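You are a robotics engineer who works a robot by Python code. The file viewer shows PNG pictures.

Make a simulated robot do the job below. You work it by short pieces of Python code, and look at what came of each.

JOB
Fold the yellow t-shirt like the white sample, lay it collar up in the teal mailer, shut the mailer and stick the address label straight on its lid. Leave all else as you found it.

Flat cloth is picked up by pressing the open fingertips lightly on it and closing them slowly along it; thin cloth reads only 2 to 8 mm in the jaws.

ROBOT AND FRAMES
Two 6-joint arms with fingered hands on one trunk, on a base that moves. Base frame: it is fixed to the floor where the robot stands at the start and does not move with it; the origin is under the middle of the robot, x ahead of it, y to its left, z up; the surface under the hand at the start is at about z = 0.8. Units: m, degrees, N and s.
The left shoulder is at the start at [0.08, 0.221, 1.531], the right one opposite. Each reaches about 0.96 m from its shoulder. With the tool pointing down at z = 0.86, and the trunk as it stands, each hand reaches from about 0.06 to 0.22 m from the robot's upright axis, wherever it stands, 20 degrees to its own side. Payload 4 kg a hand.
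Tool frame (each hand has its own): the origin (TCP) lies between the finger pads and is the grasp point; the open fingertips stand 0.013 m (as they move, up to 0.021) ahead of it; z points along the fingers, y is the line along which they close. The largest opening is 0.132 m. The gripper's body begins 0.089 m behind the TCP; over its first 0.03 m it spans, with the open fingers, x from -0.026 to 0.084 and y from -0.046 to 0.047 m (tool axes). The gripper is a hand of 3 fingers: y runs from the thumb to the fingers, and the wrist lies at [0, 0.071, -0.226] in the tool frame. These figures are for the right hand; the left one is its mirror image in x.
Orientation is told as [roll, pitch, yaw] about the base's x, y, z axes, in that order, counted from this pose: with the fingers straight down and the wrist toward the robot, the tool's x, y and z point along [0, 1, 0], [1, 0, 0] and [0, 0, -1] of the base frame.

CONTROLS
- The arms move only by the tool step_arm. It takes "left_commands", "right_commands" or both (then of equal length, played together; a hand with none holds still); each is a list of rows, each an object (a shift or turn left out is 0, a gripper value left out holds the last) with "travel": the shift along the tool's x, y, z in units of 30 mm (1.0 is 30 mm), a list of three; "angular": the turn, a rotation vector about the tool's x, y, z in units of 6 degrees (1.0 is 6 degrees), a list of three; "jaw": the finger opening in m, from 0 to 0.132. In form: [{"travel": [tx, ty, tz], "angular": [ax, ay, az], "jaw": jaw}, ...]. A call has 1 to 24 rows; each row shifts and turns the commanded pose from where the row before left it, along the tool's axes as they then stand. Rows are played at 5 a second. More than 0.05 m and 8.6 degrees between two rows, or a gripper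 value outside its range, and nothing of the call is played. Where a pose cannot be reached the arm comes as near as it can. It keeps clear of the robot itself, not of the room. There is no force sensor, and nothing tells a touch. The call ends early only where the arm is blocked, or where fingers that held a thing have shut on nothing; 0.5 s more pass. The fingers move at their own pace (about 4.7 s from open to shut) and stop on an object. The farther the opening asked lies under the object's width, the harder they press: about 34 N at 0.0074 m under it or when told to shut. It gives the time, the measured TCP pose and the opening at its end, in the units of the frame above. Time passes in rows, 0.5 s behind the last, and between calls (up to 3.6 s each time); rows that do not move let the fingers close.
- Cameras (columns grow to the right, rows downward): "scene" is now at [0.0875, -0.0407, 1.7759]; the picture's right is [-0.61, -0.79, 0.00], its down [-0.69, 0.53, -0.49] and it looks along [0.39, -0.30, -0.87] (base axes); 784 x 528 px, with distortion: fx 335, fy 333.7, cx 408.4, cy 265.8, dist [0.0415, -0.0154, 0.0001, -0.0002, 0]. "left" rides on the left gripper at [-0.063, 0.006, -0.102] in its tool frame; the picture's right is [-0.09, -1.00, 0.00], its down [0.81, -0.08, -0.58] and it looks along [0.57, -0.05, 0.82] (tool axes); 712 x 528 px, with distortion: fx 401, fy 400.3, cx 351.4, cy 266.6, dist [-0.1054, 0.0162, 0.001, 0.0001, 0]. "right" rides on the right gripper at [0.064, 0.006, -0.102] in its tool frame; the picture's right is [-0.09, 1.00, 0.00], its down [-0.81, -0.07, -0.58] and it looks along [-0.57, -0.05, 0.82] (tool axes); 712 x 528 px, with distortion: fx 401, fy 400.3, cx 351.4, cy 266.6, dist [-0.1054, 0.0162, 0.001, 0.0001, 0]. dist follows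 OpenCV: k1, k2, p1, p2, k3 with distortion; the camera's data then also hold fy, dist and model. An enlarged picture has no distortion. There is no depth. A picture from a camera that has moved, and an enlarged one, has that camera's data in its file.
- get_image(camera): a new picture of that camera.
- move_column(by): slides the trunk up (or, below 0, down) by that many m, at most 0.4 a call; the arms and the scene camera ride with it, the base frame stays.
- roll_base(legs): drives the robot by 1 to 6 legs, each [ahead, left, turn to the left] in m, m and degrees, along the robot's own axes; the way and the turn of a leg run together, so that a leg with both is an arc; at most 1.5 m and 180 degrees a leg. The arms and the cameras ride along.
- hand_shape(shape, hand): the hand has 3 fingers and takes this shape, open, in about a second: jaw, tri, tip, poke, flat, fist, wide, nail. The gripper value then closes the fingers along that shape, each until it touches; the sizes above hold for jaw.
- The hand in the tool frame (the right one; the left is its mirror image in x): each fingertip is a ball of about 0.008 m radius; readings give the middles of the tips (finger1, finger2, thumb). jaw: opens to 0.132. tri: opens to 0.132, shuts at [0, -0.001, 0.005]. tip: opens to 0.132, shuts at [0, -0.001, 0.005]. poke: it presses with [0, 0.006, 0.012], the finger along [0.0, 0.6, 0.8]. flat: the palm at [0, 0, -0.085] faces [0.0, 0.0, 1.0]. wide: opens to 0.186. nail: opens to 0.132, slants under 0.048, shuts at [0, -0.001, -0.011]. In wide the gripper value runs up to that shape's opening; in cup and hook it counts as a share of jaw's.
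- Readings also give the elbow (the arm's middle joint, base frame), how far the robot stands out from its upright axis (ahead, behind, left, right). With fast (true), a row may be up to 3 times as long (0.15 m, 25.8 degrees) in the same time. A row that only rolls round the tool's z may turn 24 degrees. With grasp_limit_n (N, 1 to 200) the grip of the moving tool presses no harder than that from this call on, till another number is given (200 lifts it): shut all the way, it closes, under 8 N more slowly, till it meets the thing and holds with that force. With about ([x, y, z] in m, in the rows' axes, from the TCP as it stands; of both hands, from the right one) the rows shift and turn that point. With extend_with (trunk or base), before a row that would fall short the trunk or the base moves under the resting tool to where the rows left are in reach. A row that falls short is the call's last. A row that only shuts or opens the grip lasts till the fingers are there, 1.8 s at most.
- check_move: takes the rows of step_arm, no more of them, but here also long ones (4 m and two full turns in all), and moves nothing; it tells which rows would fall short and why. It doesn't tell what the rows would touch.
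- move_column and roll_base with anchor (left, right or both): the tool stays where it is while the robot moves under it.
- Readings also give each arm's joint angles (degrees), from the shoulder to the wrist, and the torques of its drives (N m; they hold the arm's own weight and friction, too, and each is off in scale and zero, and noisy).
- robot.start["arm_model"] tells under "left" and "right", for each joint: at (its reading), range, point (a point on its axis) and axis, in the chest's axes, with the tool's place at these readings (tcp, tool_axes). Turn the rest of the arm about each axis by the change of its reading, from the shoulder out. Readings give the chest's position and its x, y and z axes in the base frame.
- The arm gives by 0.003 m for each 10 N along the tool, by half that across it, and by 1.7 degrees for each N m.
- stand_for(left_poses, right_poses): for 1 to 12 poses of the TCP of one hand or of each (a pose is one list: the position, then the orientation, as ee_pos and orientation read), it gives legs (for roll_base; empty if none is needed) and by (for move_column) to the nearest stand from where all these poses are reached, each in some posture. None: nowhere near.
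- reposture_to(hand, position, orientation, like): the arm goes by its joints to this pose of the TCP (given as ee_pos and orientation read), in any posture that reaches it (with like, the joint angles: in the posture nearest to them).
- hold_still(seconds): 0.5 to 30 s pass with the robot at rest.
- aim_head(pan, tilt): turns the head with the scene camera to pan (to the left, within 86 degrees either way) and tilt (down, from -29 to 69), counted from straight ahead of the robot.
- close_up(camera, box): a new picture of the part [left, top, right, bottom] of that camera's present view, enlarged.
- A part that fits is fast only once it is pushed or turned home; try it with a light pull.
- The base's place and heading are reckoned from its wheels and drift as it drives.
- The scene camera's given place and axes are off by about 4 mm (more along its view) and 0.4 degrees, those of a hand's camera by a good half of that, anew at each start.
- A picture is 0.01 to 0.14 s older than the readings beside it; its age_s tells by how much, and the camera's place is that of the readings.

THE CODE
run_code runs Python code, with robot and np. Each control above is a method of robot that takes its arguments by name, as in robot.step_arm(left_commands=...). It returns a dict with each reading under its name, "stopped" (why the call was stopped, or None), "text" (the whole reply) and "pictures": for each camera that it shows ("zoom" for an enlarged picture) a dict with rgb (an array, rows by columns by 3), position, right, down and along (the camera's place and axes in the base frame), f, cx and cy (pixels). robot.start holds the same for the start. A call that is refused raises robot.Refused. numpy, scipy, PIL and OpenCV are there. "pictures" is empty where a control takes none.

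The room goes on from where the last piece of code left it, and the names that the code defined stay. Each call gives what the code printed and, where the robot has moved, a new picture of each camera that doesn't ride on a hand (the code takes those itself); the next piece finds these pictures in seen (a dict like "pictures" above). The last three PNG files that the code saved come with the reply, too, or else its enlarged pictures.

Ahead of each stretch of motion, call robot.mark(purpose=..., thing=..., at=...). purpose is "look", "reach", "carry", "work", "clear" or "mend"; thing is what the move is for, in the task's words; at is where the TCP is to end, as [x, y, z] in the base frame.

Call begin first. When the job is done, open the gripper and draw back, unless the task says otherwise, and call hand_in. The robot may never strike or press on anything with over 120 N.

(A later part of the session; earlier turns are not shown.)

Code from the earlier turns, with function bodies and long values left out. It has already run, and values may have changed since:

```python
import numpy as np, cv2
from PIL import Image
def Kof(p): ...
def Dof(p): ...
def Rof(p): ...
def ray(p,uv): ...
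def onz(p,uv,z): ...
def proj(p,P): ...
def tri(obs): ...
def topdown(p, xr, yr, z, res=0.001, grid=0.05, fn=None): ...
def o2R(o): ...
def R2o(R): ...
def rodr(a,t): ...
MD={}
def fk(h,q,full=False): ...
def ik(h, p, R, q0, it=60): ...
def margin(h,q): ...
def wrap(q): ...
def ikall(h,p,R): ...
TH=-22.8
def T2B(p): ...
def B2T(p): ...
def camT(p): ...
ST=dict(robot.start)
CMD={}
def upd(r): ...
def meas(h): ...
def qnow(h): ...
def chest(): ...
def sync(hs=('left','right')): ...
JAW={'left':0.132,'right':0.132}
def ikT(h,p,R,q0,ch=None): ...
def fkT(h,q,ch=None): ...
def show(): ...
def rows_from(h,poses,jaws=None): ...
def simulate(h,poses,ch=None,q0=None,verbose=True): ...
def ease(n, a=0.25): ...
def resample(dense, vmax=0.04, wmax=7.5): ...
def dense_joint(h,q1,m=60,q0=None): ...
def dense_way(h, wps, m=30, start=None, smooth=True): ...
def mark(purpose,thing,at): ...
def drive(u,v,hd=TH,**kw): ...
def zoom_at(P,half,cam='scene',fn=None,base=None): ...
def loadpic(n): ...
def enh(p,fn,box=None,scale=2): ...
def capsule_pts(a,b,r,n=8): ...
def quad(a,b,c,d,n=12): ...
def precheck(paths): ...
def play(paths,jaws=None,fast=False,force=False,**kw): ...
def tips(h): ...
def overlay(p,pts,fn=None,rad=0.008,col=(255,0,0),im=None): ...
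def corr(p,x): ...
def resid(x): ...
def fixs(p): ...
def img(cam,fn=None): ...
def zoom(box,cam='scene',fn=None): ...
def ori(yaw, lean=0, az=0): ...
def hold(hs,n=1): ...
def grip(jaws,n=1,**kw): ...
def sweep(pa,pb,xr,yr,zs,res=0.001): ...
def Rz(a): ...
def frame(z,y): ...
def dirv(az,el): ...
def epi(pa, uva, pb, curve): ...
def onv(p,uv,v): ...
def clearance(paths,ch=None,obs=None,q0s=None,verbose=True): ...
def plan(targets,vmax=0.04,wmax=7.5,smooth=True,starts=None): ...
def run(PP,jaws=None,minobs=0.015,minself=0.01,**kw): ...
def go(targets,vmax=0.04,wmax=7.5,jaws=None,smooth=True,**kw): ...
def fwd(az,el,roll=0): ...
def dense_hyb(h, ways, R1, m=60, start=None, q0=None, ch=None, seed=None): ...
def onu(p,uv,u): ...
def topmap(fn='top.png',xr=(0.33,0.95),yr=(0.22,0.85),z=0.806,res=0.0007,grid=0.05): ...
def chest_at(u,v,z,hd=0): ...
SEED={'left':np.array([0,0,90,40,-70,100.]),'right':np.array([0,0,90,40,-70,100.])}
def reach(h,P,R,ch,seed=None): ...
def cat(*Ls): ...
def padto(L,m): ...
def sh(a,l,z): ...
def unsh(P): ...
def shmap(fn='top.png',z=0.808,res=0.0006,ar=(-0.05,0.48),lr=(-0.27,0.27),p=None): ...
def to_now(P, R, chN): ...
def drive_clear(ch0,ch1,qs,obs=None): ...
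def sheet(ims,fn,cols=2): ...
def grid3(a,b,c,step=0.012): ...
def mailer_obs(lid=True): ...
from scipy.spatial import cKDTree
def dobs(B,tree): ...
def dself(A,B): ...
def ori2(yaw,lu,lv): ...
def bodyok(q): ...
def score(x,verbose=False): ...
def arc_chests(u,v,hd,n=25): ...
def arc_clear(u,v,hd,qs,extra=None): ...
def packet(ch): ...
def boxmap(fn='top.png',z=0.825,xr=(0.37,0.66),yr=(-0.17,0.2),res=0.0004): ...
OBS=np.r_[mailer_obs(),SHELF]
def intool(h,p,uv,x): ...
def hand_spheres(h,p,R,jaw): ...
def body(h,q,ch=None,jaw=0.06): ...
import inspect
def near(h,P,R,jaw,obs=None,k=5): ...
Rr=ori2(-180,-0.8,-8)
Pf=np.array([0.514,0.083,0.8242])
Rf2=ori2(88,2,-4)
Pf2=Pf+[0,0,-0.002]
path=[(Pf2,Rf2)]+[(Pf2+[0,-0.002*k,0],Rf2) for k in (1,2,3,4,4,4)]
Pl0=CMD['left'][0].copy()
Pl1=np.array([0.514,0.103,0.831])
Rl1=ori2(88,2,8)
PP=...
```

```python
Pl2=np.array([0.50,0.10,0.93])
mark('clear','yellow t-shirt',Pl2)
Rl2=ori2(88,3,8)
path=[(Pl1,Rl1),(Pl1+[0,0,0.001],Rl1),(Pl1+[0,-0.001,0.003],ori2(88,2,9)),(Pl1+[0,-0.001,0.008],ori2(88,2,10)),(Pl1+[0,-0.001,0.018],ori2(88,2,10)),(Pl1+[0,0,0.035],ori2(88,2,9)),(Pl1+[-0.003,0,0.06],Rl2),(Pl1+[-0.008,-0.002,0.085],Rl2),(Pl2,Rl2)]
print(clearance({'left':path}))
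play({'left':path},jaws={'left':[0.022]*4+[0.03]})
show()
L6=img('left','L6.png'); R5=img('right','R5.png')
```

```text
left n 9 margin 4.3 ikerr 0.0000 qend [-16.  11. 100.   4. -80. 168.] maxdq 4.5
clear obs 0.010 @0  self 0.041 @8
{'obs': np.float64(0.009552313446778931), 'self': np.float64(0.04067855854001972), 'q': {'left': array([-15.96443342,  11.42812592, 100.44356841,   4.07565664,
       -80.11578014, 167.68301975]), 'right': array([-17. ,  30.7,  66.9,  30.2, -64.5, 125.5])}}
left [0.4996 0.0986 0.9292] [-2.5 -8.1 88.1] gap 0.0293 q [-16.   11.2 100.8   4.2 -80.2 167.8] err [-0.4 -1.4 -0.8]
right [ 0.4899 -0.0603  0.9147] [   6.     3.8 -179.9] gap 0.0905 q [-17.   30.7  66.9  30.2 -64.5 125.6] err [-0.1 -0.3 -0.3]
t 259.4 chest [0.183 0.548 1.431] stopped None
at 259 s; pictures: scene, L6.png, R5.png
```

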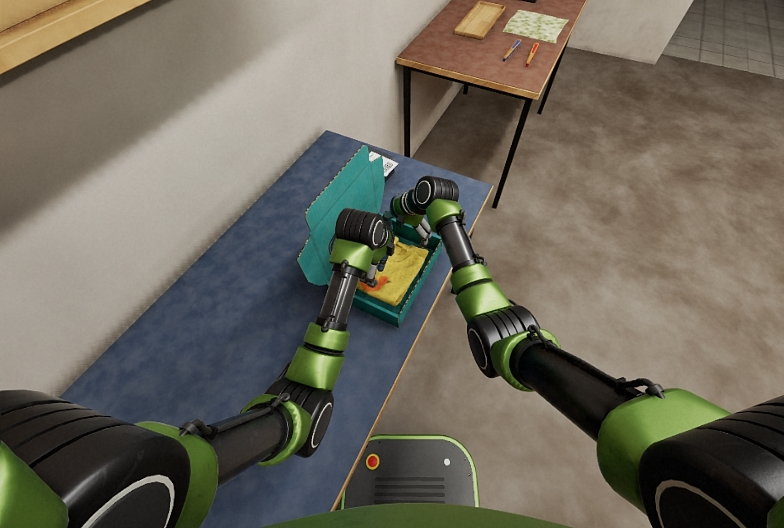

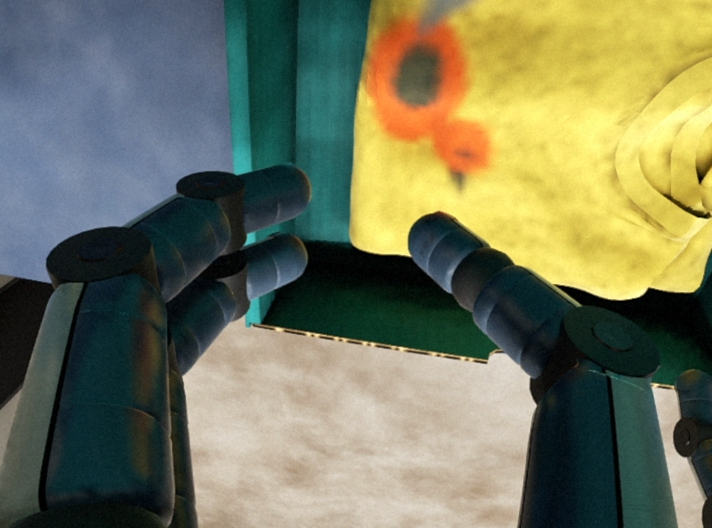

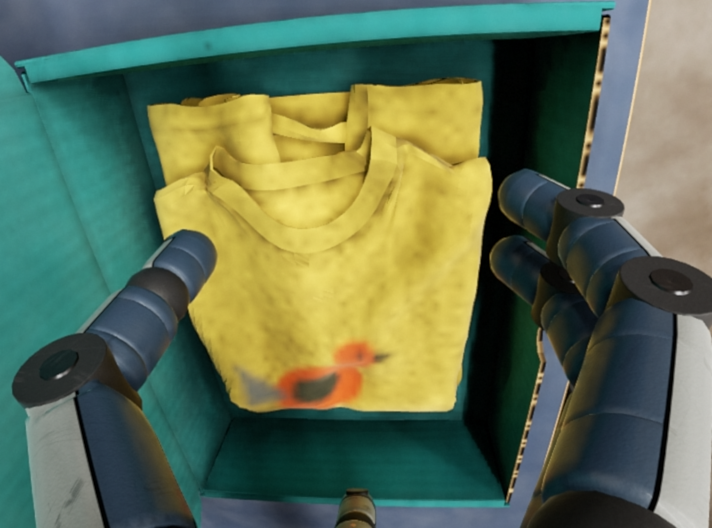

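```python
p=R5
print('hem',[np.round(onz(p,q,0.815)[:2],4).tolist() for q in [(148,106),(210,106),(268,96),(310,93),(352,85),(420,85),(482,81)]])
print('tip lo', onz(p,(372,127),0.827), 'tip hi', onz(p,(218,146),0.824),'back edge', onz(p,(295,161),0.824))
print('shoulder lo', onz(p,(410,142),0.824), onz(p,(452,163),0.822),onz(p,(486,158),0.824), 'hi', onz(p,(200,173),0.824), onz(p,(156,193),0.824))
print('fold', [np.round(onz(p,q,0.82)[:2],4).tolist() for q in [(240,408),(330,408),(452,409)]])
import glob,os
print(sorted(glob.glob('*.png'),key=os.path.getmtime))
```

```text
hem [[0.602, -0.0988], [0.568, -0.0948], [0.5369, -0.0964], [0.5157, -0.0958], [0.4949, -0.0977], [0.4625, -0.0952], [0.4332, -0.0952]]
tip lo [ 0.48615401 -0.07904628  0.827     ] tip hi [ 0.56457117 -0.07590215  0.824     ] back edge [ 0.52604075 -0.06486445  0.824     ]
shoulder lo [ 0.4684662  -0.07014152  0.824     ] [ 0.44788391 -0.05804602  0.822     ] [ 0.43168854 -0.06020146  0.824     ] hi [ 0.57791699 -0.06288323  0.824     ] [ 0.60663904 -0.05412925  0.824     ]
fold [[0.6004, 0.1195], [0.5303, 0.1185], [0.4415, 0.1207]]
['z1.png', 'z2.png', 'e1.png', 'e0.png', 'zm.png', 'zr.png', 'zl.png', 'c.png', 'b.png', 'top.png', 'left.png', 'right.png', 'a.png', 'L5.png', 'ZL.png', 'R6.png', 'ZR.png', 'ZM4.png', 'L6.png', 'R5.png']
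at 259 s; pictures: none, as the robot has not moved
```

```python
ZM=zoom_at(np.array([0.622,0.02,1.0]),0.22,'scene','ZM.png')
print(ST['stands out'], ST['robot x, y, heading'])
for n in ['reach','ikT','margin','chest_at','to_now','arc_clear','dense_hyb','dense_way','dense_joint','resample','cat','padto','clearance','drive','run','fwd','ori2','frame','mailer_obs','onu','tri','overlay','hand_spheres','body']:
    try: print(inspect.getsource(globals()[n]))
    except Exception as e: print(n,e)
```

```text
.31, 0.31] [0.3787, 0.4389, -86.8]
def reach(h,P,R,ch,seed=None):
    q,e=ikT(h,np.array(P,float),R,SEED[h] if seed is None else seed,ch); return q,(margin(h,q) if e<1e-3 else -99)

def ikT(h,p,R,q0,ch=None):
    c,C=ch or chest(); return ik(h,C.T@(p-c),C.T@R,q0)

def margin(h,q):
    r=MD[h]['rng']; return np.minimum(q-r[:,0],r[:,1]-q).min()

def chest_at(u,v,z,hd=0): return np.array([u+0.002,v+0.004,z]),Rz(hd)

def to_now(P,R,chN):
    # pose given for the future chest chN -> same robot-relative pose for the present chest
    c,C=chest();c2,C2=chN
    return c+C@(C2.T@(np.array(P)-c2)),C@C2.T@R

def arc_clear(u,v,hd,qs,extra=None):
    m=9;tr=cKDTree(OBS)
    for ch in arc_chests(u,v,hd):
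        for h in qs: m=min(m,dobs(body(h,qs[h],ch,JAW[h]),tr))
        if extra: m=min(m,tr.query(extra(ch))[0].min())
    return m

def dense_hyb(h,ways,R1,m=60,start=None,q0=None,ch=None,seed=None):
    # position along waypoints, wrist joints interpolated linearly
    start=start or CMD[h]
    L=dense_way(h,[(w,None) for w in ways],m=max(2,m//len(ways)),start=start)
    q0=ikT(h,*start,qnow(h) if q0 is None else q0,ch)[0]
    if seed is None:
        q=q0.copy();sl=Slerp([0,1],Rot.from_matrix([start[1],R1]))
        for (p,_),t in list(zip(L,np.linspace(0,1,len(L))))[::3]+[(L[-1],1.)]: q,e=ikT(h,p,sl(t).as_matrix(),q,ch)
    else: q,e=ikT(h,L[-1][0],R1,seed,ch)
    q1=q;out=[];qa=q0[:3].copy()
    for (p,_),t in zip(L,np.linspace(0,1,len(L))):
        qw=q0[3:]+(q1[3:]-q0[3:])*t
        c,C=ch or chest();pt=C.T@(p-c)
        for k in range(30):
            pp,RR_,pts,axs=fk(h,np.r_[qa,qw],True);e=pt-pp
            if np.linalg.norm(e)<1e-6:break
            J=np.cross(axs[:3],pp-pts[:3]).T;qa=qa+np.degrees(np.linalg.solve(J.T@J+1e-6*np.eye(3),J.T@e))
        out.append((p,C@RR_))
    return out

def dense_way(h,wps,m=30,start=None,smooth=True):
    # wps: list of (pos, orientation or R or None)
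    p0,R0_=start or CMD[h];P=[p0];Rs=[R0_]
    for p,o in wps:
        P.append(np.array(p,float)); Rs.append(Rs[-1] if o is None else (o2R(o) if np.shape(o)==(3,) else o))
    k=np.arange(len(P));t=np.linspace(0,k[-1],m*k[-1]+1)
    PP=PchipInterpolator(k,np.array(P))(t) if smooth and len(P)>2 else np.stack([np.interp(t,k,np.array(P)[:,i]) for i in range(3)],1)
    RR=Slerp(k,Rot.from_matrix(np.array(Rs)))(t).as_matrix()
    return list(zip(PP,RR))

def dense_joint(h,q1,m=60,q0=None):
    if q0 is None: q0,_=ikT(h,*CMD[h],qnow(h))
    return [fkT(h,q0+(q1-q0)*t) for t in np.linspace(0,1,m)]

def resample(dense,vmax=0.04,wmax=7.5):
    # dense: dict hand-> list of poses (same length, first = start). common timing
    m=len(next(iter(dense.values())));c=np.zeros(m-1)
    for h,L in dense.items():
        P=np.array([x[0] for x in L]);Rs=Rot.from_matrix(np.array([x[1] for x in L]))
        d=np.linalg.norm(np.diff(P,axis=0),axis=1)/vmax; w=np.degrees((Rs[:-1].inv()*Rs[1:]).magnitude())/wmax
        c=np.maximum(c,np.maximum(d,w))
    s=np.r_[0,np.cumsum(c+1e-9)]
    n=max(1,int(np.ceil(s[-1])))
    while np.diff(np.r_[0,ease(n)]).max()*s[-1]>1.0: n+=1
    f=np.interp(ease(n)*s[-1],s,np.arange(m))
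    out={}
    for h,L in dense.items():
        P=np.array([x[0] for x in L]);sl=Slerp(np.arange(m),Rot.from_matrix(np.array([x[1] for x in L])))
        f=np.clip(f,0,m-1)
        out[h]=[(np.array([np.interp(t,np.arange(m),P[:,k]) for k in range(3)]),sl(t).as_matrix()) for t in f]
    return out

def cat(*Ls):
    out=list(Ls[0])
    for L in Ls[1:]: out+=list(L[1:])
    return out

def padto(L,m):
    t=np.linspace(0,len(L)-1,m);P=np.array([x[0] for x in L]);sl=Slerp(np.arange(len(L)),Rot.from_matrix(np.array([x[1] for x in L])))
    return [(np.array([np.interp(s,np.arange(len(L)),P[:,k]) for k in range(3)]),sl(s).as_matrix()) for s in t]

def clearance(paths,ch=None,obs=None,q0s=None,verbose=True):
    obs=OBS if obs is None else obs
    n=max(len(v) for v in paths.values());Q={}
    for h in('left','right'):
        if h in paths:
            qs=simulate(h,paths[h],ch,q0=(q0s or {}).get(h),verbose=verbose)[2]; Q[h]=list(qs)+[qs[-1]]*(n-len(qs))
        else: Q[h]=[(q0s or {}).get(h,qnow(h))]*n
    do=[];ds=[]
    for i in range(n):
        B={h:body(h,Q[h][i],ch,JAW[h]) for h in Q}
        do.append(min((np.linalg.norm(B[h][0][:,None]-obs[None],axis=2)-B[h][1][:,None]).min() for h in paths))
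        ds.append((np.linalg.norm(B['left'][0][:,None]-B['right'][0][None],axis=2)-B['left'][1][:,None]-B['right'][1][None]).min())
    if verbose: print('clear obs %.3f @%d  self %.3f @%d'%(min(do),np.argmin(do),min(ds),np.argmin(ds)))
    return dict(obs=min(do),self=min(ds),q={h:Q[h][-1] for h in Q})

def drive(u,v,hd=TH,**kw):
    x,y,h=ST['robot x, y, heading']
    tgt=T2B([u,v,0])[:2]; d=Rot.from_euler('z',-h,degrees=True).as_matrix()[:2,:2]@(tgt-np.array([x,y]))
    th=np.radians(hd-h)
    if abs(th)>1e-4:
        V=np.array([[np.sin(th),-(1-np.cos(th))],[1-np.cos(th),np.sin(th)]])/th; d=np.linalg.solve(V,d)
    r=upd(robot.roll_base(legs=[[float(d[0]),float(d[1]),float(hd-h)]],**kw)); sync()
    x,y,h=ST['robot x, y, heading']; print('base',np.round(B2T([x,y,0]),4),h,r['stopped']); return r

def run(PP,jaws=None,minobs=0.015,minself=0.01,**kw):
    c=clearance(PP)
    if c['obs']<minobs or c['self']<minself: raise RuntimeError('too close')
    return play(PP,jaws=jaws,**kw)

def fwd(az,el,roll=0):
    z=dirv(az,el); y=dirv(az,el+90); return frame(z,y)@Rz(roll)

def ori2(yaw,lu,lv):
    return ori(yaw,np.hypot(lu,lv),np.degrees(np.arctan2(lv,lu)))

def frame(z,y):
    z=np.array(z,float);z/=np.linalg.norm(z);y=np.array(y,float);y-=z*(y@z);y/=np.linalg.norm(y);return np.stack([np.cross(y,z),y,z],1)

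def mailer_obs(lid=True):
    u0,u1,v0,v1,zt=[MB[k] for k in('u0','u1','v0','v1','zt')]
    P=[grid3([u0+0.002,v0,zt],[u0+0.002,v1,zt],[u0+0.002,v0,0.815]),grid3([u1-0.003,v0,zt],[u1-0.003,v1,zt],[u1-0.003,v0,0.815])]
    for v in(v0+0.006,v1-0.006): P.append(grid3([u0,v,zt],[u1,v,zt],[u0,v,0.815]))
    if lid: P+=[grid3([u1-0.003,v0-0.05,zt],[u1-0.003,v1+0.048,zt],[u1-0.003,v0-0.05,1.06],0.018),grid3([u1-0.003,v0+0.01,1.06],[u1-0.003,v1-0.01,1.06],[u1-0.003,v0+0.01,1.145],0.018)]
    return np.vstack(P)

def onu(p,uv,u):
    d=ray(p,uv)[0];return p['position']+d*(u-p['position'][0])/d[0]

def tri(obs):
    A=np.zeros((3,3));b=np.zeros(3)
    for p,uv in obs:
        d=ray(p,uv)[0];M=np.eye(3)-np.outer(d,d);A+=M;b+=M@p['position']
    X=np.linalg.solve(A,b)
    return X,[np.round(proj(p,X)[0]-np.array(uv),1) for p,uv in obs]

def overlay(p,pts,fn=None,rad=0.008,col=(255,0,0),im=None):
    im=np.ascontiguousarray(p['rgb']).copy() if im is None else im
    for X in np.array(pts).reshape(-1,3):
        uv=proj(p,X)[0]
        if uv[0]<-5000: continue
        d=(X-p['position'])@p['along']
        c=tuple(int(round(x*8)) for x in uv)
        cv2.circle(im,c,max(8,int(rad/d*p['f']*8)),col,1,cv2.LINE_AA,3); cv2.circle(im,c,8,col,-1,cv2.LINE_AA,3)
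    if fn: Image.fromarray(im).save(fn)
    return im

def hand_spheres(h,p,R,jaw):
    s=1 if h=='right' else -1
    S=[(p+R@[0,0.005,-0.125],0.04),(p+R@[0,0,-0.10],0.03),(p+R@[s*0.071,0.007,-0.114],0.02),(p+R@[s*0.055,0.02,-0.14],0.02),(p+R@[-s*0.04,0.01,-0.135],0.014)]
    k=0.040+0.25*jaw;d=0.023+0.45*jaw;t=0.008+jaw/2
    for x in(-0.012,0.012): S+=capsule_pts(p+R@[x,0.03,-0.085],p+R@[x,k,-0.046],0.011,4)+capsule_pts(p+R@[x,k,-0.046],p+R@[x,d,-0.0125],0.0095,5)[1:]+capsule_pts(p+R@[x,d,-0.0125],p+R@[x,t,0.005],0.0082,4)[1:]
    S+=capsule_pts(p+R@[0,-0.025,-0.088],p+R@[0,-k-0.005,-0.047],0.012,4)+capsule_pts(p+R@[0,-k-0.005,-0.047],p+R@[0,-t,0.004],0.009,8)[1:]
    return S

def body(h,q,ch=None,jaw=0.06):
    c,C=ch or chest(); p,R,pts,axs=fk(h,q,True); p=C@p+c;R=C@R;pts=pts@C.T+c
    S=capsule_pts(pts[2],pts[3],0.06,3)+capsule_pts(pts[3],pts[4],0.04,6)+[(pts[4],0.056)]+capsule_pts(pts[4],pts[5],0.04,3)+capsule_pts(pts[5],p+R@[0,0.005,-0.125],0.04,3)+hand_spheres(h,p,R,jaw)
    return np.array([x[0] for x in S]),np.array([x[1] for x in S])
at 259 s; pictures: ZM.png
```

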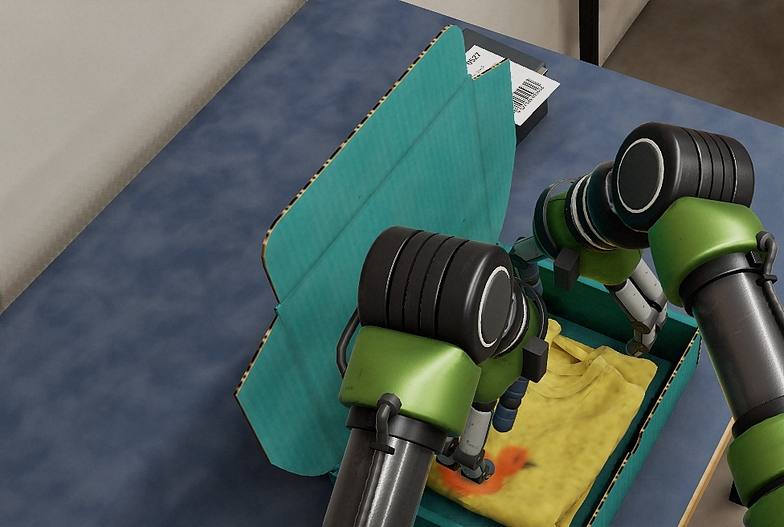

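```python
for nm,q in [('L hinge',(332,472)),('L low1',(308,476)),('L low2',(272,465)),('L top',(235,395)),('L root',(277,313)),('tuck L base',(279,305)),('tuck L',(264,260)),('tuck L2',(268,230)),('tuck top',(360,122)),('tuck R',(452,27)),('tuck R2',(464,35)),('R root',(468,75)),('R root2',(473,78)),('R top',(509,60)),('R low2',(515,155)),('R low1',(510,200)),('R hinge',(498,243)),('crease tuck mid',(370,195)),('R crease',(484,175))]:
    print(nm,np.round(onu(ZM,q,0.622),4))
print(ST['stands out'])
print(robot.start['text'][:3000])
```

```text
L hinge [0.622  0.1607 0.8765]
L low1 [0.622  0.1839 0.9078]
L low2 [0.622  0.2084 0.9656]
L top [0.622  0.2085 1.0626]
L root [0.622  0.15   1.0843]
tuck L base [0.622  0.1458 1.0884]
tuck L [0.622  0.1433 1.1329]
tuck L2 [0.622  0.1313 1.1497]
tuck top [0.622  0.0225 1.1495]
tuck R [ 0.622  -0.1016  1.1394]
tuck R2 [ 0.622  -0.116   1.1217]
R root [ 0.622  -0.1145  1.0842]
R root2 [ 0.622  -0.121   1.0761]
R top [ 0.622  -0.1785  1.0507]
R low2 [ 0.622  -0.1745  0.9434]
R low1 [ 0.622  -0.1581  0.8987]
R hinge [ 0.622  -0.1287  0.8666]
crease tuck mid [0.622  0.031  1.0859]
R crease [ 0.622  -0.1193  0.968 ]
[0.75, 0.29, 0.31, 0.31]
t: 0.0
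left_ee_pos: [0.4424, 0.5933, 0.9436]
left_orientation: [0.1, 0.0, 0.1]
left_finger_gap: 0.1319
left_shape: jaw
left_fingertips: [[-0.0126, 0.0733, 0.0049], [0.0121, 0.0744, 0.0048], [0.0005, -0.075, 0.0039]]
left_joint angles: [40.9, 31.9, 0.0, 54.0, -27.7, -115.4, -46.1]
left_joint torques: [0.34, 20.53, 0.11, 6.85, -0.23, -0.28, -0.05]
left_elbow: [0.254, 0.372, 1.233]
right_ee_pos: [0.4428, -0.5928, 0.943]
right_orientation: [0.0, 0.0, 0.0]
right_finger_gap: 0.1319
right_shape: jaw
right_fingertips: [[0.0119, 0.0744, 0.0049], [-0.0125, 0.0743, 0.0044], [-0.0003, -0.0753, 0.0038]]
right_joint angles: [40.8, 31.9, 0.0, 53.8, -27.6, -115.3, -46.2]
right_joint torques: [-0.02, 18.22, 1.52, 3.15, -0.45, -0.15, 0.21]
right_elbow: [0.255, -0.372, 1.233]
trunk travel left (down, up): [-0.784, 0.056]
robot x, y, heading: [0.0025, -0.0014, 0.1]
stands out: [0.58, 0.29, 0.65, 0.65]
chest position: [0.004, -0.0, 1.531]
chest axes: [[1.0, 0.0, -0.0026], [0.0, 1.0, 0.0], [0.0026, 0.0, 1.0]]
head pan, tilt: [-37.6, 60.5]
at 259 s; pictures: none, as the robot has not moved
```

```python
LID=dict(uh=0.6215,zh=0.868,vl=0.149,vr=-0.119,L=0.217)
def lidax(th):
    t=np.radians(th); return np.array([-np.sin(t),0,np.cos(t)]),np.array([-np.cos(t),0,-np.sin(t)])
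def wingax(h,th,ph):
    s=1 if h=='left' else -1; eh,en=lidax(th); f=np.radians(ph); V=np.array([0,s,0.])
    C=np.array([LID['uh'],LID['vl'] if s>0 else LID['vr'],LID['zh']])
    return C,np.cos(f)*V+np.sin(f)*en,-np.cos(f)*en+np.sin(f)*V,eh
def wingpose(h,th,ph,be,ga=0,a=0.038,hh=0.178,back=0.0,off=0.0):
    C,d,n,eh=wingax(h,th,ph); b=np.radians(be); g=np.radians(ga)
    z=-(np.sin(b)*d+np.cos(b)*eh)
    z2=np.cos(g)*z+np.sin(g)*n; y2=np.cos(g)*n-np.sin(g)*z   # ga>0: tool points toward the flap's outer side
    R=frame(z2,y2); tip=C+a*d+hh*eh+off*n-back*z
    return tip-0.0045*z2,R
def pathm(h,poses,ch,seeds):
    best=None
    for sd in seeds:
        q=np.array(sd,float);m=99;Q=[]
        for P,R in poses:
            q,e=ikT(h,P,R,q,ch)
            if e>1e-3: m=-99;break
            m=min(m,margin(h,q),q[1]+21+5); Q.append(q.copy())
        if best is None or m>best[0]: best=(m,Q)
    return best
print(SEED, MD['right']['rng'])
import time; t0=time.time()
seeds=[SEED['right'],[0,10,80,-40,-70,0],[0,10,80,40,-70,-30],[0,10,80,0,-90,0]]
res=[]
for ub in (-0.1,-0.03,0.04,0.1):
  for zc in (1.33,1.43,1.53,1.58):
    for be in (20,35,50):
      for ga in (0,15):
        ch=chest_at(ub,0.015,zc,0)
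        poses=[wingpose('right',0,ph,be,ga*(1-ph/90)) for ph in (0,20,40,60,80,95)]+[wingpose('right',th,92,be,0) for th in (15,30,45,60)]
        m,Q=pathm('right',poses,ch,seeds[:2])
        res.append((m,ub,zc,be,ga,Q))
res.sort(key=lambda x:-x[0])
for r in res[:14]: print(np.round(r[0],1),r[1:5],[np.round(r[5][i]).astype(int).tolist() for i in (0,5,-1)] if len(r[5])==10 else len(r[5]))
print(time.time()-t0)
```

```text
{'left': array([  0.,   0.,  90.,  40., -70., 100.]), 'right': array([  0.,   0.,  90.,  40., -70., 100.])} [[-107.  107.]
 [ -66.  124.]
 [   2.  147.]
 [-164.  164.]
 [-115.  115.]
 [-172.  172.]]
1.8 (-0.1, 1.53, 35, 15) [[8, 56, 21, 29, -109, -15], [-3, 14, 92, 39, -71, 83], [-4, -5, 54, 137, -56, -60]]
-1.1 (-0.1, 1.53, 20, 15) [[3, 50, 38, 18, -115, -4], [-2, 23, 83, 38, -83, 93], [-4, -12, 74, 116, -40, -29]]
-2.4 (-0.03, 1.58, 35, 15) [[9, 36, 51, 30, -117, -10], [-3, 3, 98, 40, -66, 80], [-6, -5, 40, 144, -66, -72]]
-4.4 (-0.03, 1.58, 20, 15) [[4, 34, 60, 19, -119, -3], [-2, 11, 92, 39, -80, 91], [-5, -16, 66, 128, -45, -45]]
-7.3 (-0.03, 1.58, 20, 0) [[3, 54, 20, 15, -116, -9], [-3, 11, 92, 38, -80, 92], [-5, -16, 66, 128, -45, -45]]
-7.7 (-0.03, 1.53, 50, 15) [[13, 38, 49, 43, -123, -13], [-4, -4, 107, 41, -56, 71], [-6, 0, 31, 147, -80, -85]]
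-8.8 (-0.1, 1.43, 50, 15) [[12, 54, 36, 45, -124, -10], [-4, 10, 107, 37, -68, 81], [-4, -9, 67, 139, -59, -66]]
-10.1 (-0.03, 1.53, 35, 15) [[9, 35, 61, 33, -125, -5], [-3, 4, 105, 38, -73, 86], [-6, -15, 63, 139, -55, -62]]
-10.4 (0.04, 1.58, 35, 15) [[10, 22, 73, 32, -125, -6], [-4, -8, 109, 39, -66, 81], [-10, -15, 48, 148, -66, -75]]
-11.7 (0.04, 1.58, 20, 15) [[4, 21, 80, 20, -127, 0], [-3, 0, 105, 38, -82, 93], [-9, -25, 71, 135, -45, -51]]
-12.1 (-0.03, 1.53, 35, 0) [[8, 52, 28, 25, -125, -15], [-4, 4, 105, 36, -73, 86], [-6, -15, 63, 139, -55, -62]]
-12.1 (-0.03, 1.53, 20, 15) [[4, 34, 68, 21, -127, 1], [-2, 12, 99, 38, -87, 96], [-5, -22, 81, 120, -40, -33]]
-12.4 (-0.1, 1.43, 35, 15) [[8, 51, 48, 35, -127, -1], [-3, 19, 103, 36, -83, 93], [-4, -16, 85, 123, -43, -40]]
-14.6 (0.1, 1.58, 35, 15) [[12, 12, 87, 33, -130, -5], [-5, -17, 117, 39, -65, 81], [-25, -21, 51, 165, -65, -84]]
3.007519245147705
at 259 s; pictures: none, as the robot has not moved
```

```python
def forkR(h,az,el):
    s=1 if h=='left' else -1          # az>0: pointing inward
    z=dirv(-s*az,el); y=dirv(-s*az+s*90,0); return frame(z,y)
TESTS={'fork0':((0.622,-0.145,1.03),forkR('right',28,-15)),'fork1':((0.58,-0.09,1.03),forkR('right',-8,-15)),'fork_low':((0.47,-0.10,0.92),forkR('right',0,-20)),
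'tuck0':((0.62,0.0,1.115),fwd(10,-28)),'tuck1':((0.59,0.0,1.05),fwd(10,8)),'close':((0.395,0.0,0.90),fwd(15,-30)),'lab':((0.67,-0.33,0.885),fwd(0,-10)),'labput':((0.46,0.015,0.88),fwd(0,-45)),'press':((0.57,0.015,0.885),fwd(0,-55))}
sd2=[SEED['right'],[0,0,90,0,-30,0],[0,0,90,90,-50,0],[0,0,90,-90,50,90],[0,0,90,0,40,0],[0,0,90,0,40,90]]
for ub in (-0.15,-0.08,0.0,0.05):
  for zc in (1.28,1.36,1.43,1.52):
    ch=chest_at(ub,0.015,zc,0); out=[]
    for k,(P,R) in TESTS.items():
        m,Q=pathm('right',[(np.array(P),R)],ch,sd2); out.append('%s %d'%(k,m))
    print(ub,zc,' | '.join(out))
ch=chest_at(-0.08,0.015,1.43,0)
for k,(P,R) in TESTS.items():
    print(k,[np.round(ikT('right',np.array(P),R,np.array(s,float),ch)[0]).astype(int).tolist() for s in sd2[:3]])
```

```text
-0.15 1.28 fork0 28 | fork1 36 | fork_low 20 | tuck0 -1 | tuck1 42 | close 9 | lab 52 | labput -2 | press 0
-0.15 1.36 fork0 31 | fork1 35 | fork_low 18 | tuck0 7 | tuck1 39 | close 22 | lab 53 | labput 9 | press 11
-0.15 1.43 fork0 33 | fork1 33 | fork_low 18 | tuck0 16 | tuck1 38 | close 21 | lab 37 | labput 21 | press 23
-0.15 1.52 fork0 37 | fork1 34 | fork_low 23 | tuck0 28 | tuck1 39 | close 22 | lab -99 | labput 36 | press -99
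-0.08 1.28 fork0 25 | fork1 24 | fork_low 9 | tuck0 -9 | tuck1 30 | close 8 | lab 42 | labput -6 | press -8
-0.08 1.36 fork0 28 | fork1 25 | fork_low 7 | tuck0 0 | tuck1 30 | close 13 | lab 41 | labput 6 | press 3
-0.08 1.43 fork0 31 | fork1 23 | fork_low 8 | tuck0 9 | tuck1 28 | close 12 | lab 43 | labput 18 | press 14
-0.08 1.52 fork0 34 | fork1 23 | fork_low 12 | tuck0 22 | tuck1 28 | close 13 | lab 28 | labput 31 | press 31
0.0 1.28 fork0 22 | fork1 11 | fork_low -4 | tuck0 -18 | tuck1 17 | close 5 | lab 30 | labput -9 | press -14
0.0 1.36 fork0 25 | fork1 13 | fork_low -5 | tuck0 -7 | tuck1 19 | close 3 | lab 29 | labput 4 | press -2
0.0 1.43 fork0 27 | fork1 11 | fork_low -3 | tuck0 3 | tuck1 17 | close 2 | lab 30 | labput 16 | press 8
0.0 1.52 fork0 29 | fork1 11 | fork_low 1 | tuck0 18 | tuck1 17 | close 3 | lab 35 | labput 21 | press 23
0.05 1.28 fork0 20 | fork1 4 | fork_low -13 | tuck0 -23 | tuck1 11 | close 1 | lab 23 | labput -10 | press -17
0.05 1.36 fork0 23 | fork1 5 | fork_low -13 | tuck0 -10 | tuck1 13 | close -2 | lab 21 | labput 4 | press -4
0.05 1.43 fork0 21 | fork1 3 | fork_low -10 | tuck0 1 | tuck1 10 | close -3 | lab 22 | labput 15 | press 6
0.05 1.52 fork0 21 | fork1 4 | fork_low -4 | tuck0 16 | tuck1 11 | close 0 | lab 27 | labput 15 | press 21
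fork0 [[13, 15, 83, 77, -84, 19], [13, 15, 83, 77, -84, 19], [13, 15, 83, 77, -84, 19]]
fork1 [[-11, -3, 105, 43, -32, 57], [-11, -3, 105, 43, -32, 57], [-11, -3, 105, 43, -32, 57]]
fork_low [[-7, -18, 103, 70, -36, 27], [-7, -18, 103, 70, -36, 27], [-7, -18, 103, 70, -36, 27]]
tuck0 [[-21, 25, 102, -4, -105, 9], [-21, 25, 102, -4, -105, 9], [-21, 25, 102, -4, -105, 9]]
tuck1 [[-24, 2, 99, -17, -46, 19], [-24, 2, 99, -17, -46, 19], [-24, 2, 99, -17, -46, 19]]
close [[-34, -14, 113, -6, -80, 19], [-34, -14, 113, -6, -80, 19], [-34, -14, 113, -6, -80, 19]]
lab [[16, 17, 64, 15, -43, -23], [16, 17, 64, 15, -43, -23], [16, 17, 64, 15, -43, -23]]
labput [[-32, 5, 96, -3, -97, 31], [-32, 5, 96, -3, -97, 31], [-32, 5, 96, -3, -97, 31]]
press [[-23, 26, 70, 2, -101, 24], [-23, 26, 70, 2, -101, 24], [-23, 26, 70, 2, -101, 24]]
at 259 s; pictures: none, as the robot has not moved
```

```python
chN=chest_at(-0.11,0.015,1.49,0)
chNow=chest()
def mir(P): return np.array([P[0],0.03-P[1],P[2]])
for ah,el,az in [(0.40,-25,20),(0.43,-20,25),(0.40,-35,20)]:
    Pr_=np.array([ah,-0.185,1.05]); tg={}
    qs={}
    for h,P in (('right',Pr_),('left',mir(Pr_))):
        R=forkR(h,az,el); Pn,Rn=to_now(P,R,chN); tg[h]=(Pn,Rn)
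        q,m=reach(h,Pn,Rn,chNow,seed=np.array([10,0,100,70,-70,20.])); qs[h]=q
        print(h,np.round(Pn,3),np.round(q),round(m))
    print('arc',arc_clear(-0.11,0.015,0,qs))
```

```text
right [0.219 0.003 0.99 ] [ 24. -14. 115.  71. -91.  28.] 24
left [0.58  0.176 0.99 ] [ 23. -15. 115.  71. -90.  28.] 25
arc -0.0015672257759380814
right [ 0.233 -0.024  0.99 ] [ 25.  -8. 107.  75. -94.  21.] 21
left [0.593 0.149 0.989] [ 23.  -9. 107.  75. -92.  21.] 23
arc -0.004989068222891377
right [0.219 0.003 0.99 ] [ 22. -11. 118.  64. -95.  41.] 20
left [0.58  0.176 0.99 ] [ 20. -12. 118.  64. -94.  41.] 21
arc -0.0049738945969301585
at 259 s; pictures: none, as the robot has not moved
```

```python
def arc_prof(u,v,hd,qs,z):
    tr=cKDTree(OBS);out=[]
    for c,C in arc_chests(u,v,hd):
        c=c.copy();c[2]=z
        out.append([round(dobs(body(h,qs[h],(c,C),JAW[h]),tr),3) for h in qs])
    return np.array(out)
print(arc_prof(-0.11,0.015,0,{h:qnow(h) for h in('left','right')},1.49).T)
for h in('left','right'):
    c,C=chest(); print(h,np.round(C.T@(CMD[h][0]-c),3))
for Pl_,Pr_,el,az in [((0.38,0.11,1.06),(0.42,-0.16,1.06),-40,15),((0.36,0.10,1.08),(0.42,-0.16,1.08),-30,20)]:
    qs={}
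    for h,P in (('left',Pl_),('right',Pr_)):
        R=forkR(h,az,el); Pn,Rn=to_now(np.array(P),R,chN)
        q,m=reach(h,Pn,Rn,chNow,seed=np.array([10,0,100,70,-70,20.])); qs[h]=q
        print(h,np.round(Pn,3),np.round(q),round(m))
    print(arc_prof(-0.11,0.015,0,qs,1.49).min(0), arc_prof(-0.11,0.015,0,qs,1.431).min(0))
```

```text
[[ 0.038  0.04   0.042  0.045  0.047  0.051  0.053  0.056  0.06   0.064
   0.068  0.071  0.075  0.079  0.084  0.088  0.093  0.097  0.102  0.107
   0.112  0.113  0.113  0.112  0.112]
 [ 0.057  0.052  0.048  0.043  0.04   0.037  0.032  0.029  0.027  0.024
   0.021  0.02   0.018  0.016  0.015  0.014  0.012  0.013  0.009  0.004
   0.001 -0.003 -0.008 -0.008 -0.012]]
left [ 0.542  0.091 -0.499]
right [ 0.682  0.012 -0.514]
left [0.476 0.149 1.   ] [ -4. -17. 127.  50. -76.  63.] 20
right [ 0.251 -0.005  1.   ] [ 13.  -9. 121.  58. -89.  54.] 26
[0.098 0.172] [0.093 0.122]
left [0.459 0.162 1.02 ] [ -2. -22. 129.  59. -73.  48.] 18
right [ 0.251 -0.005  1.02 ] [ 17. -10. 120.  66. -90.  42.] 25
[0.115 0.171] [0.108 0.142]
at 259 s; pictures: none, as the robot has not moved
```

```python
tg={}
for h,P in (('left',(0.39,0.12,1.06)),('right',(0.42,-0.16,1.06))):
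    tg[h]=to_now(np.array(P),forkR(h,15,-40),chN)
sdF=np.array([10,0,100,70,-70,20.])
D={'left':dense_hyb('left',[tg['left'][0]],tg['left'][1],seed=sdF),'right':dense_hyb('right',[np.array([0.40,-0.045,0.985]),tg['right'][0]],tg['right'][1],seed=sdF)}
D={h:padto(D[h],61) for h in D}
PP=resample(D,vmax=0.04,wmax=7.5)
c=clearance(PP); print(len(PP['left']),precheck(PP))
print(arc_prof(-0.11,0.015,0,c['q'],1.49).min(0))
```

```text
left n 15 margin 7.1 ikerr 0.0000 qend [ -1. -15. 126.  51. -78.  61.] maxdq 9.4
right n 15 margin 25.9 ikerr 0.0000 qend [ 13.  -9. 121.  58. -89.  54.] maxdq 6.3
clear obs 0.040 @0  self 0.044 @0
15 True
[0.085 0.172]
at 259 s; pictures: scene
```

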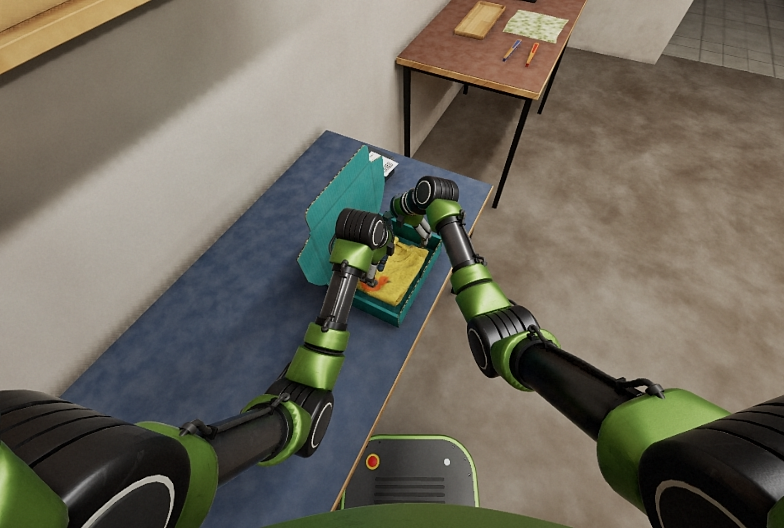

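```python
mark('clear','teal mailer',tg['right'][0])
run(PP,jaws={'left':0.05,'right':0.05})
mark('reach','lid of the teal mailer',np.array([0.42,-0.16,1.06]))
upd(robot.move_column(by=0.06)); sync()
drive(-0.11,0.015,TH)
upd(robot.aim_head(pan=0,tilt=48)); sync()
show()
SC=img('scene'); ZM=zoom_at(np.array([0.58,-0.03,0.96]),0.30,'scene','ZM.png'); L6=img('left','L6.png'); R5=img('right','R5.png')
```

```text
left n 15 margin 7.1 ikerr 0.0000 qend [ -1. -15. 126.  51. -78.  61.] maxdq 9.4
right n 15 margin 25.9 ikerr 0.0000 qend [ 13.  -9. 121.  58. -89.  54.] maxdq 6.3
clear obs 0.040 @0  self 0.044 @0
base [-0.1189  0.0063  0.    ] -25.1 None
left [0.3896 0.0864 1.0589] [-50.    0.   72.8] gap 0.0493 q [ -1.7 -15.1 125.8  51.3 -77.1  61.3] err [0. 0. 0.]
right [ 0.4073 -0.1933  1.0598] [ 49.6   0.  -77.1] gap 0.0493 q [ 13.2  -9.1 120.8  57.5 -89.4  54.3] err [0. 0. 0.]
t 269.5 chest [-0.114  0.006  1.491] stopped None
at 269 s; pictures: scene, ZM.png, L6.png, R5.png
```

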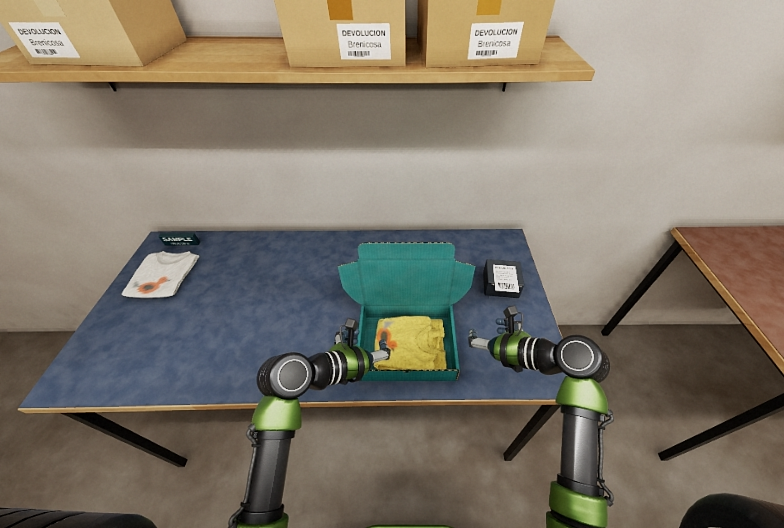

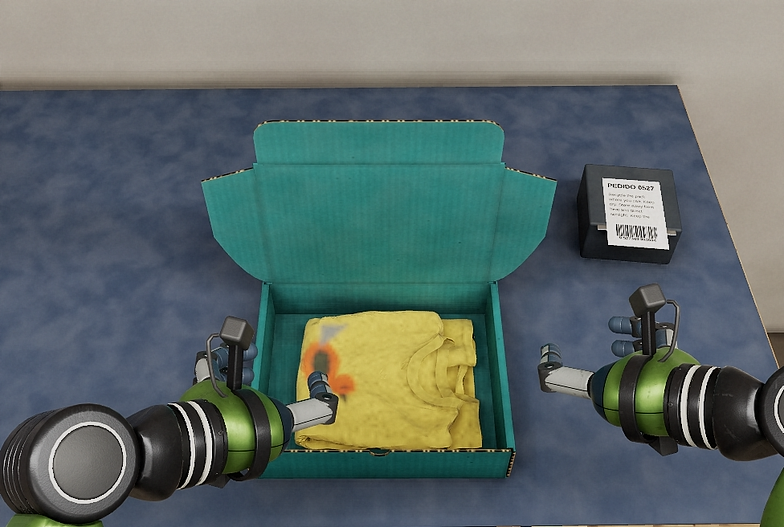

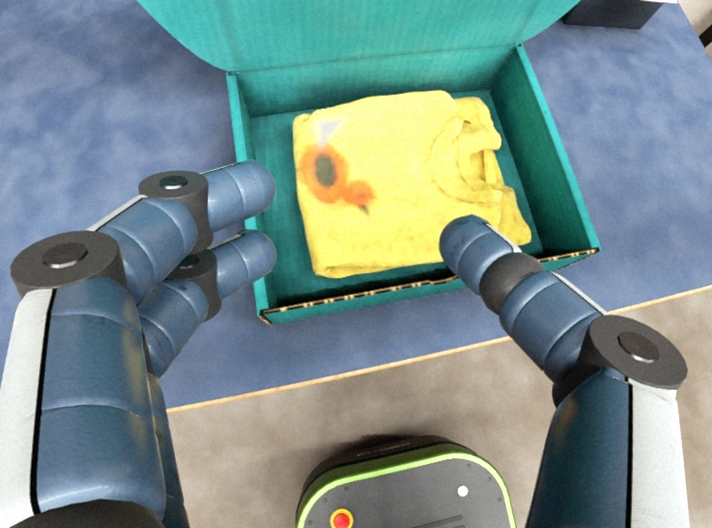

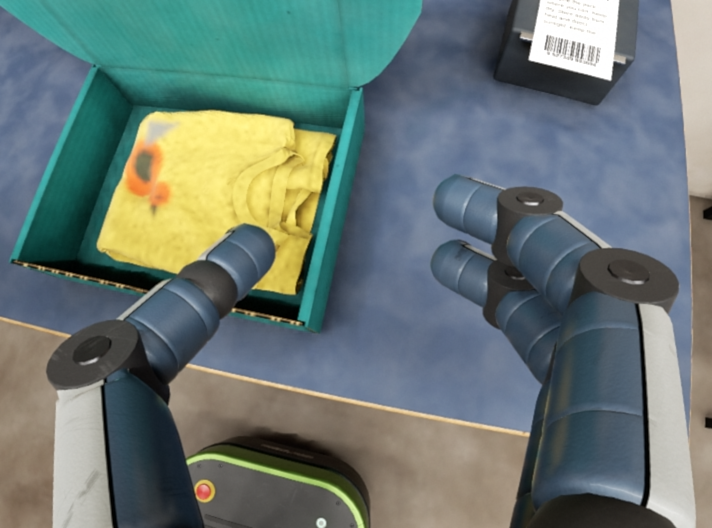

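```python
ZS=zoom([110,225,215,305],'scene','ZS.png'); ZLb=zoom([470,250,540,305],'scene','ZLb.png')
ZB=zoom([330,232,485,392],'scene','ZB.png')
for nm,a,b in [('back L corner',(229,73),(94,65)),('back R corner',(523,43),(363,89)),('front L top',(259,316),(11,260)),('front R top',(598,250),(321,332))]:
    print(nm, tri([(L6,a),(R5,b)]))
```

```text
back L corner (array([0.62473401, 0.12870496, 0.87198321]), [array([0.9, 3. ]), array([-0.5, -2.7])])
back R corner (array([ 0.61030668, -0.1572754 ,  0.87692152]), [array([0.2, 2.5]), array([ 0.1, -2.8])])
front L top (array([0.40747747, 0.14105547, 0.86601888]), [array([-0.4, -1.5]), array([-0.2,  1.3])])
front R top (array([ 0.39523039, -0.15725694,  0.86079956]), [array([0.5, 1.4]), array([ 0.2, -1.7])])
at 269 s; pictures: ZS.png, ZLb.png, ZB.png
```

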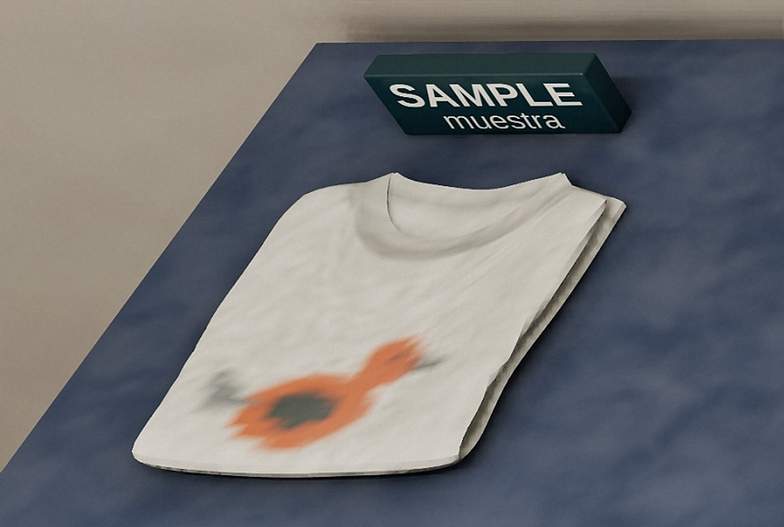

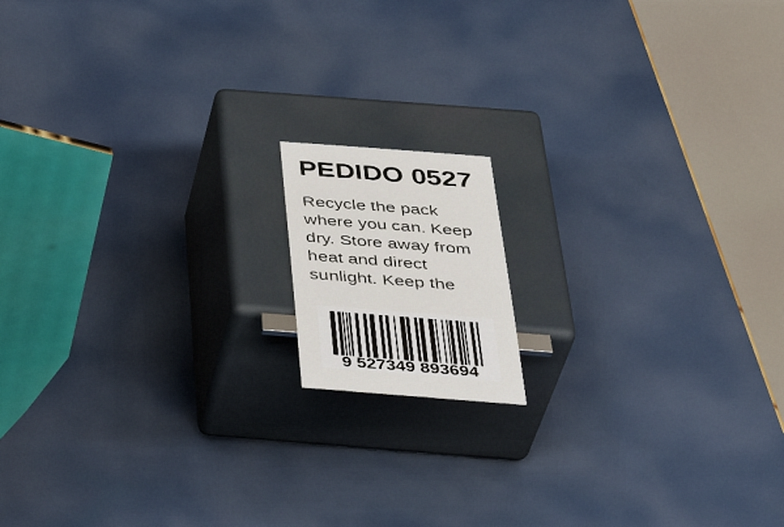

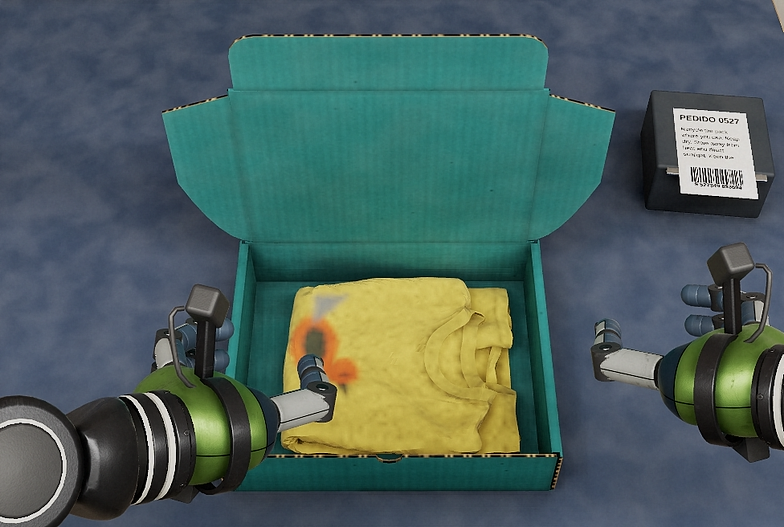

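```python
cs={'bl':(0.6247,0.1287,0.868),'br':(0.611,-0.157,0.868),'fl':(0.4075,0.141,0.868),'fr':(0.395,-0.155,0.868)}
ZZ={}
for cam in('left','right'):
    for k,P in cs.items():
        ZZ[cam,k]=zoom_at(np.array(P),0.03,cam)
print(ZZ['left','bl']['rgb'].shape)
for cam in('left','right'):
    ims=[cv2.resize(ZZ[cam,k]['rgb'],None,fx=1,fy=1) for k in cs]
    Image.fromarray(np.vstack([np.hstack(ims[:2]),np.hstack(ims[2:])])).save(cam+'_c.png')
```

```text
(526, 712, 3)
at 269 s; pictures: left_c.png, right_c.png
```

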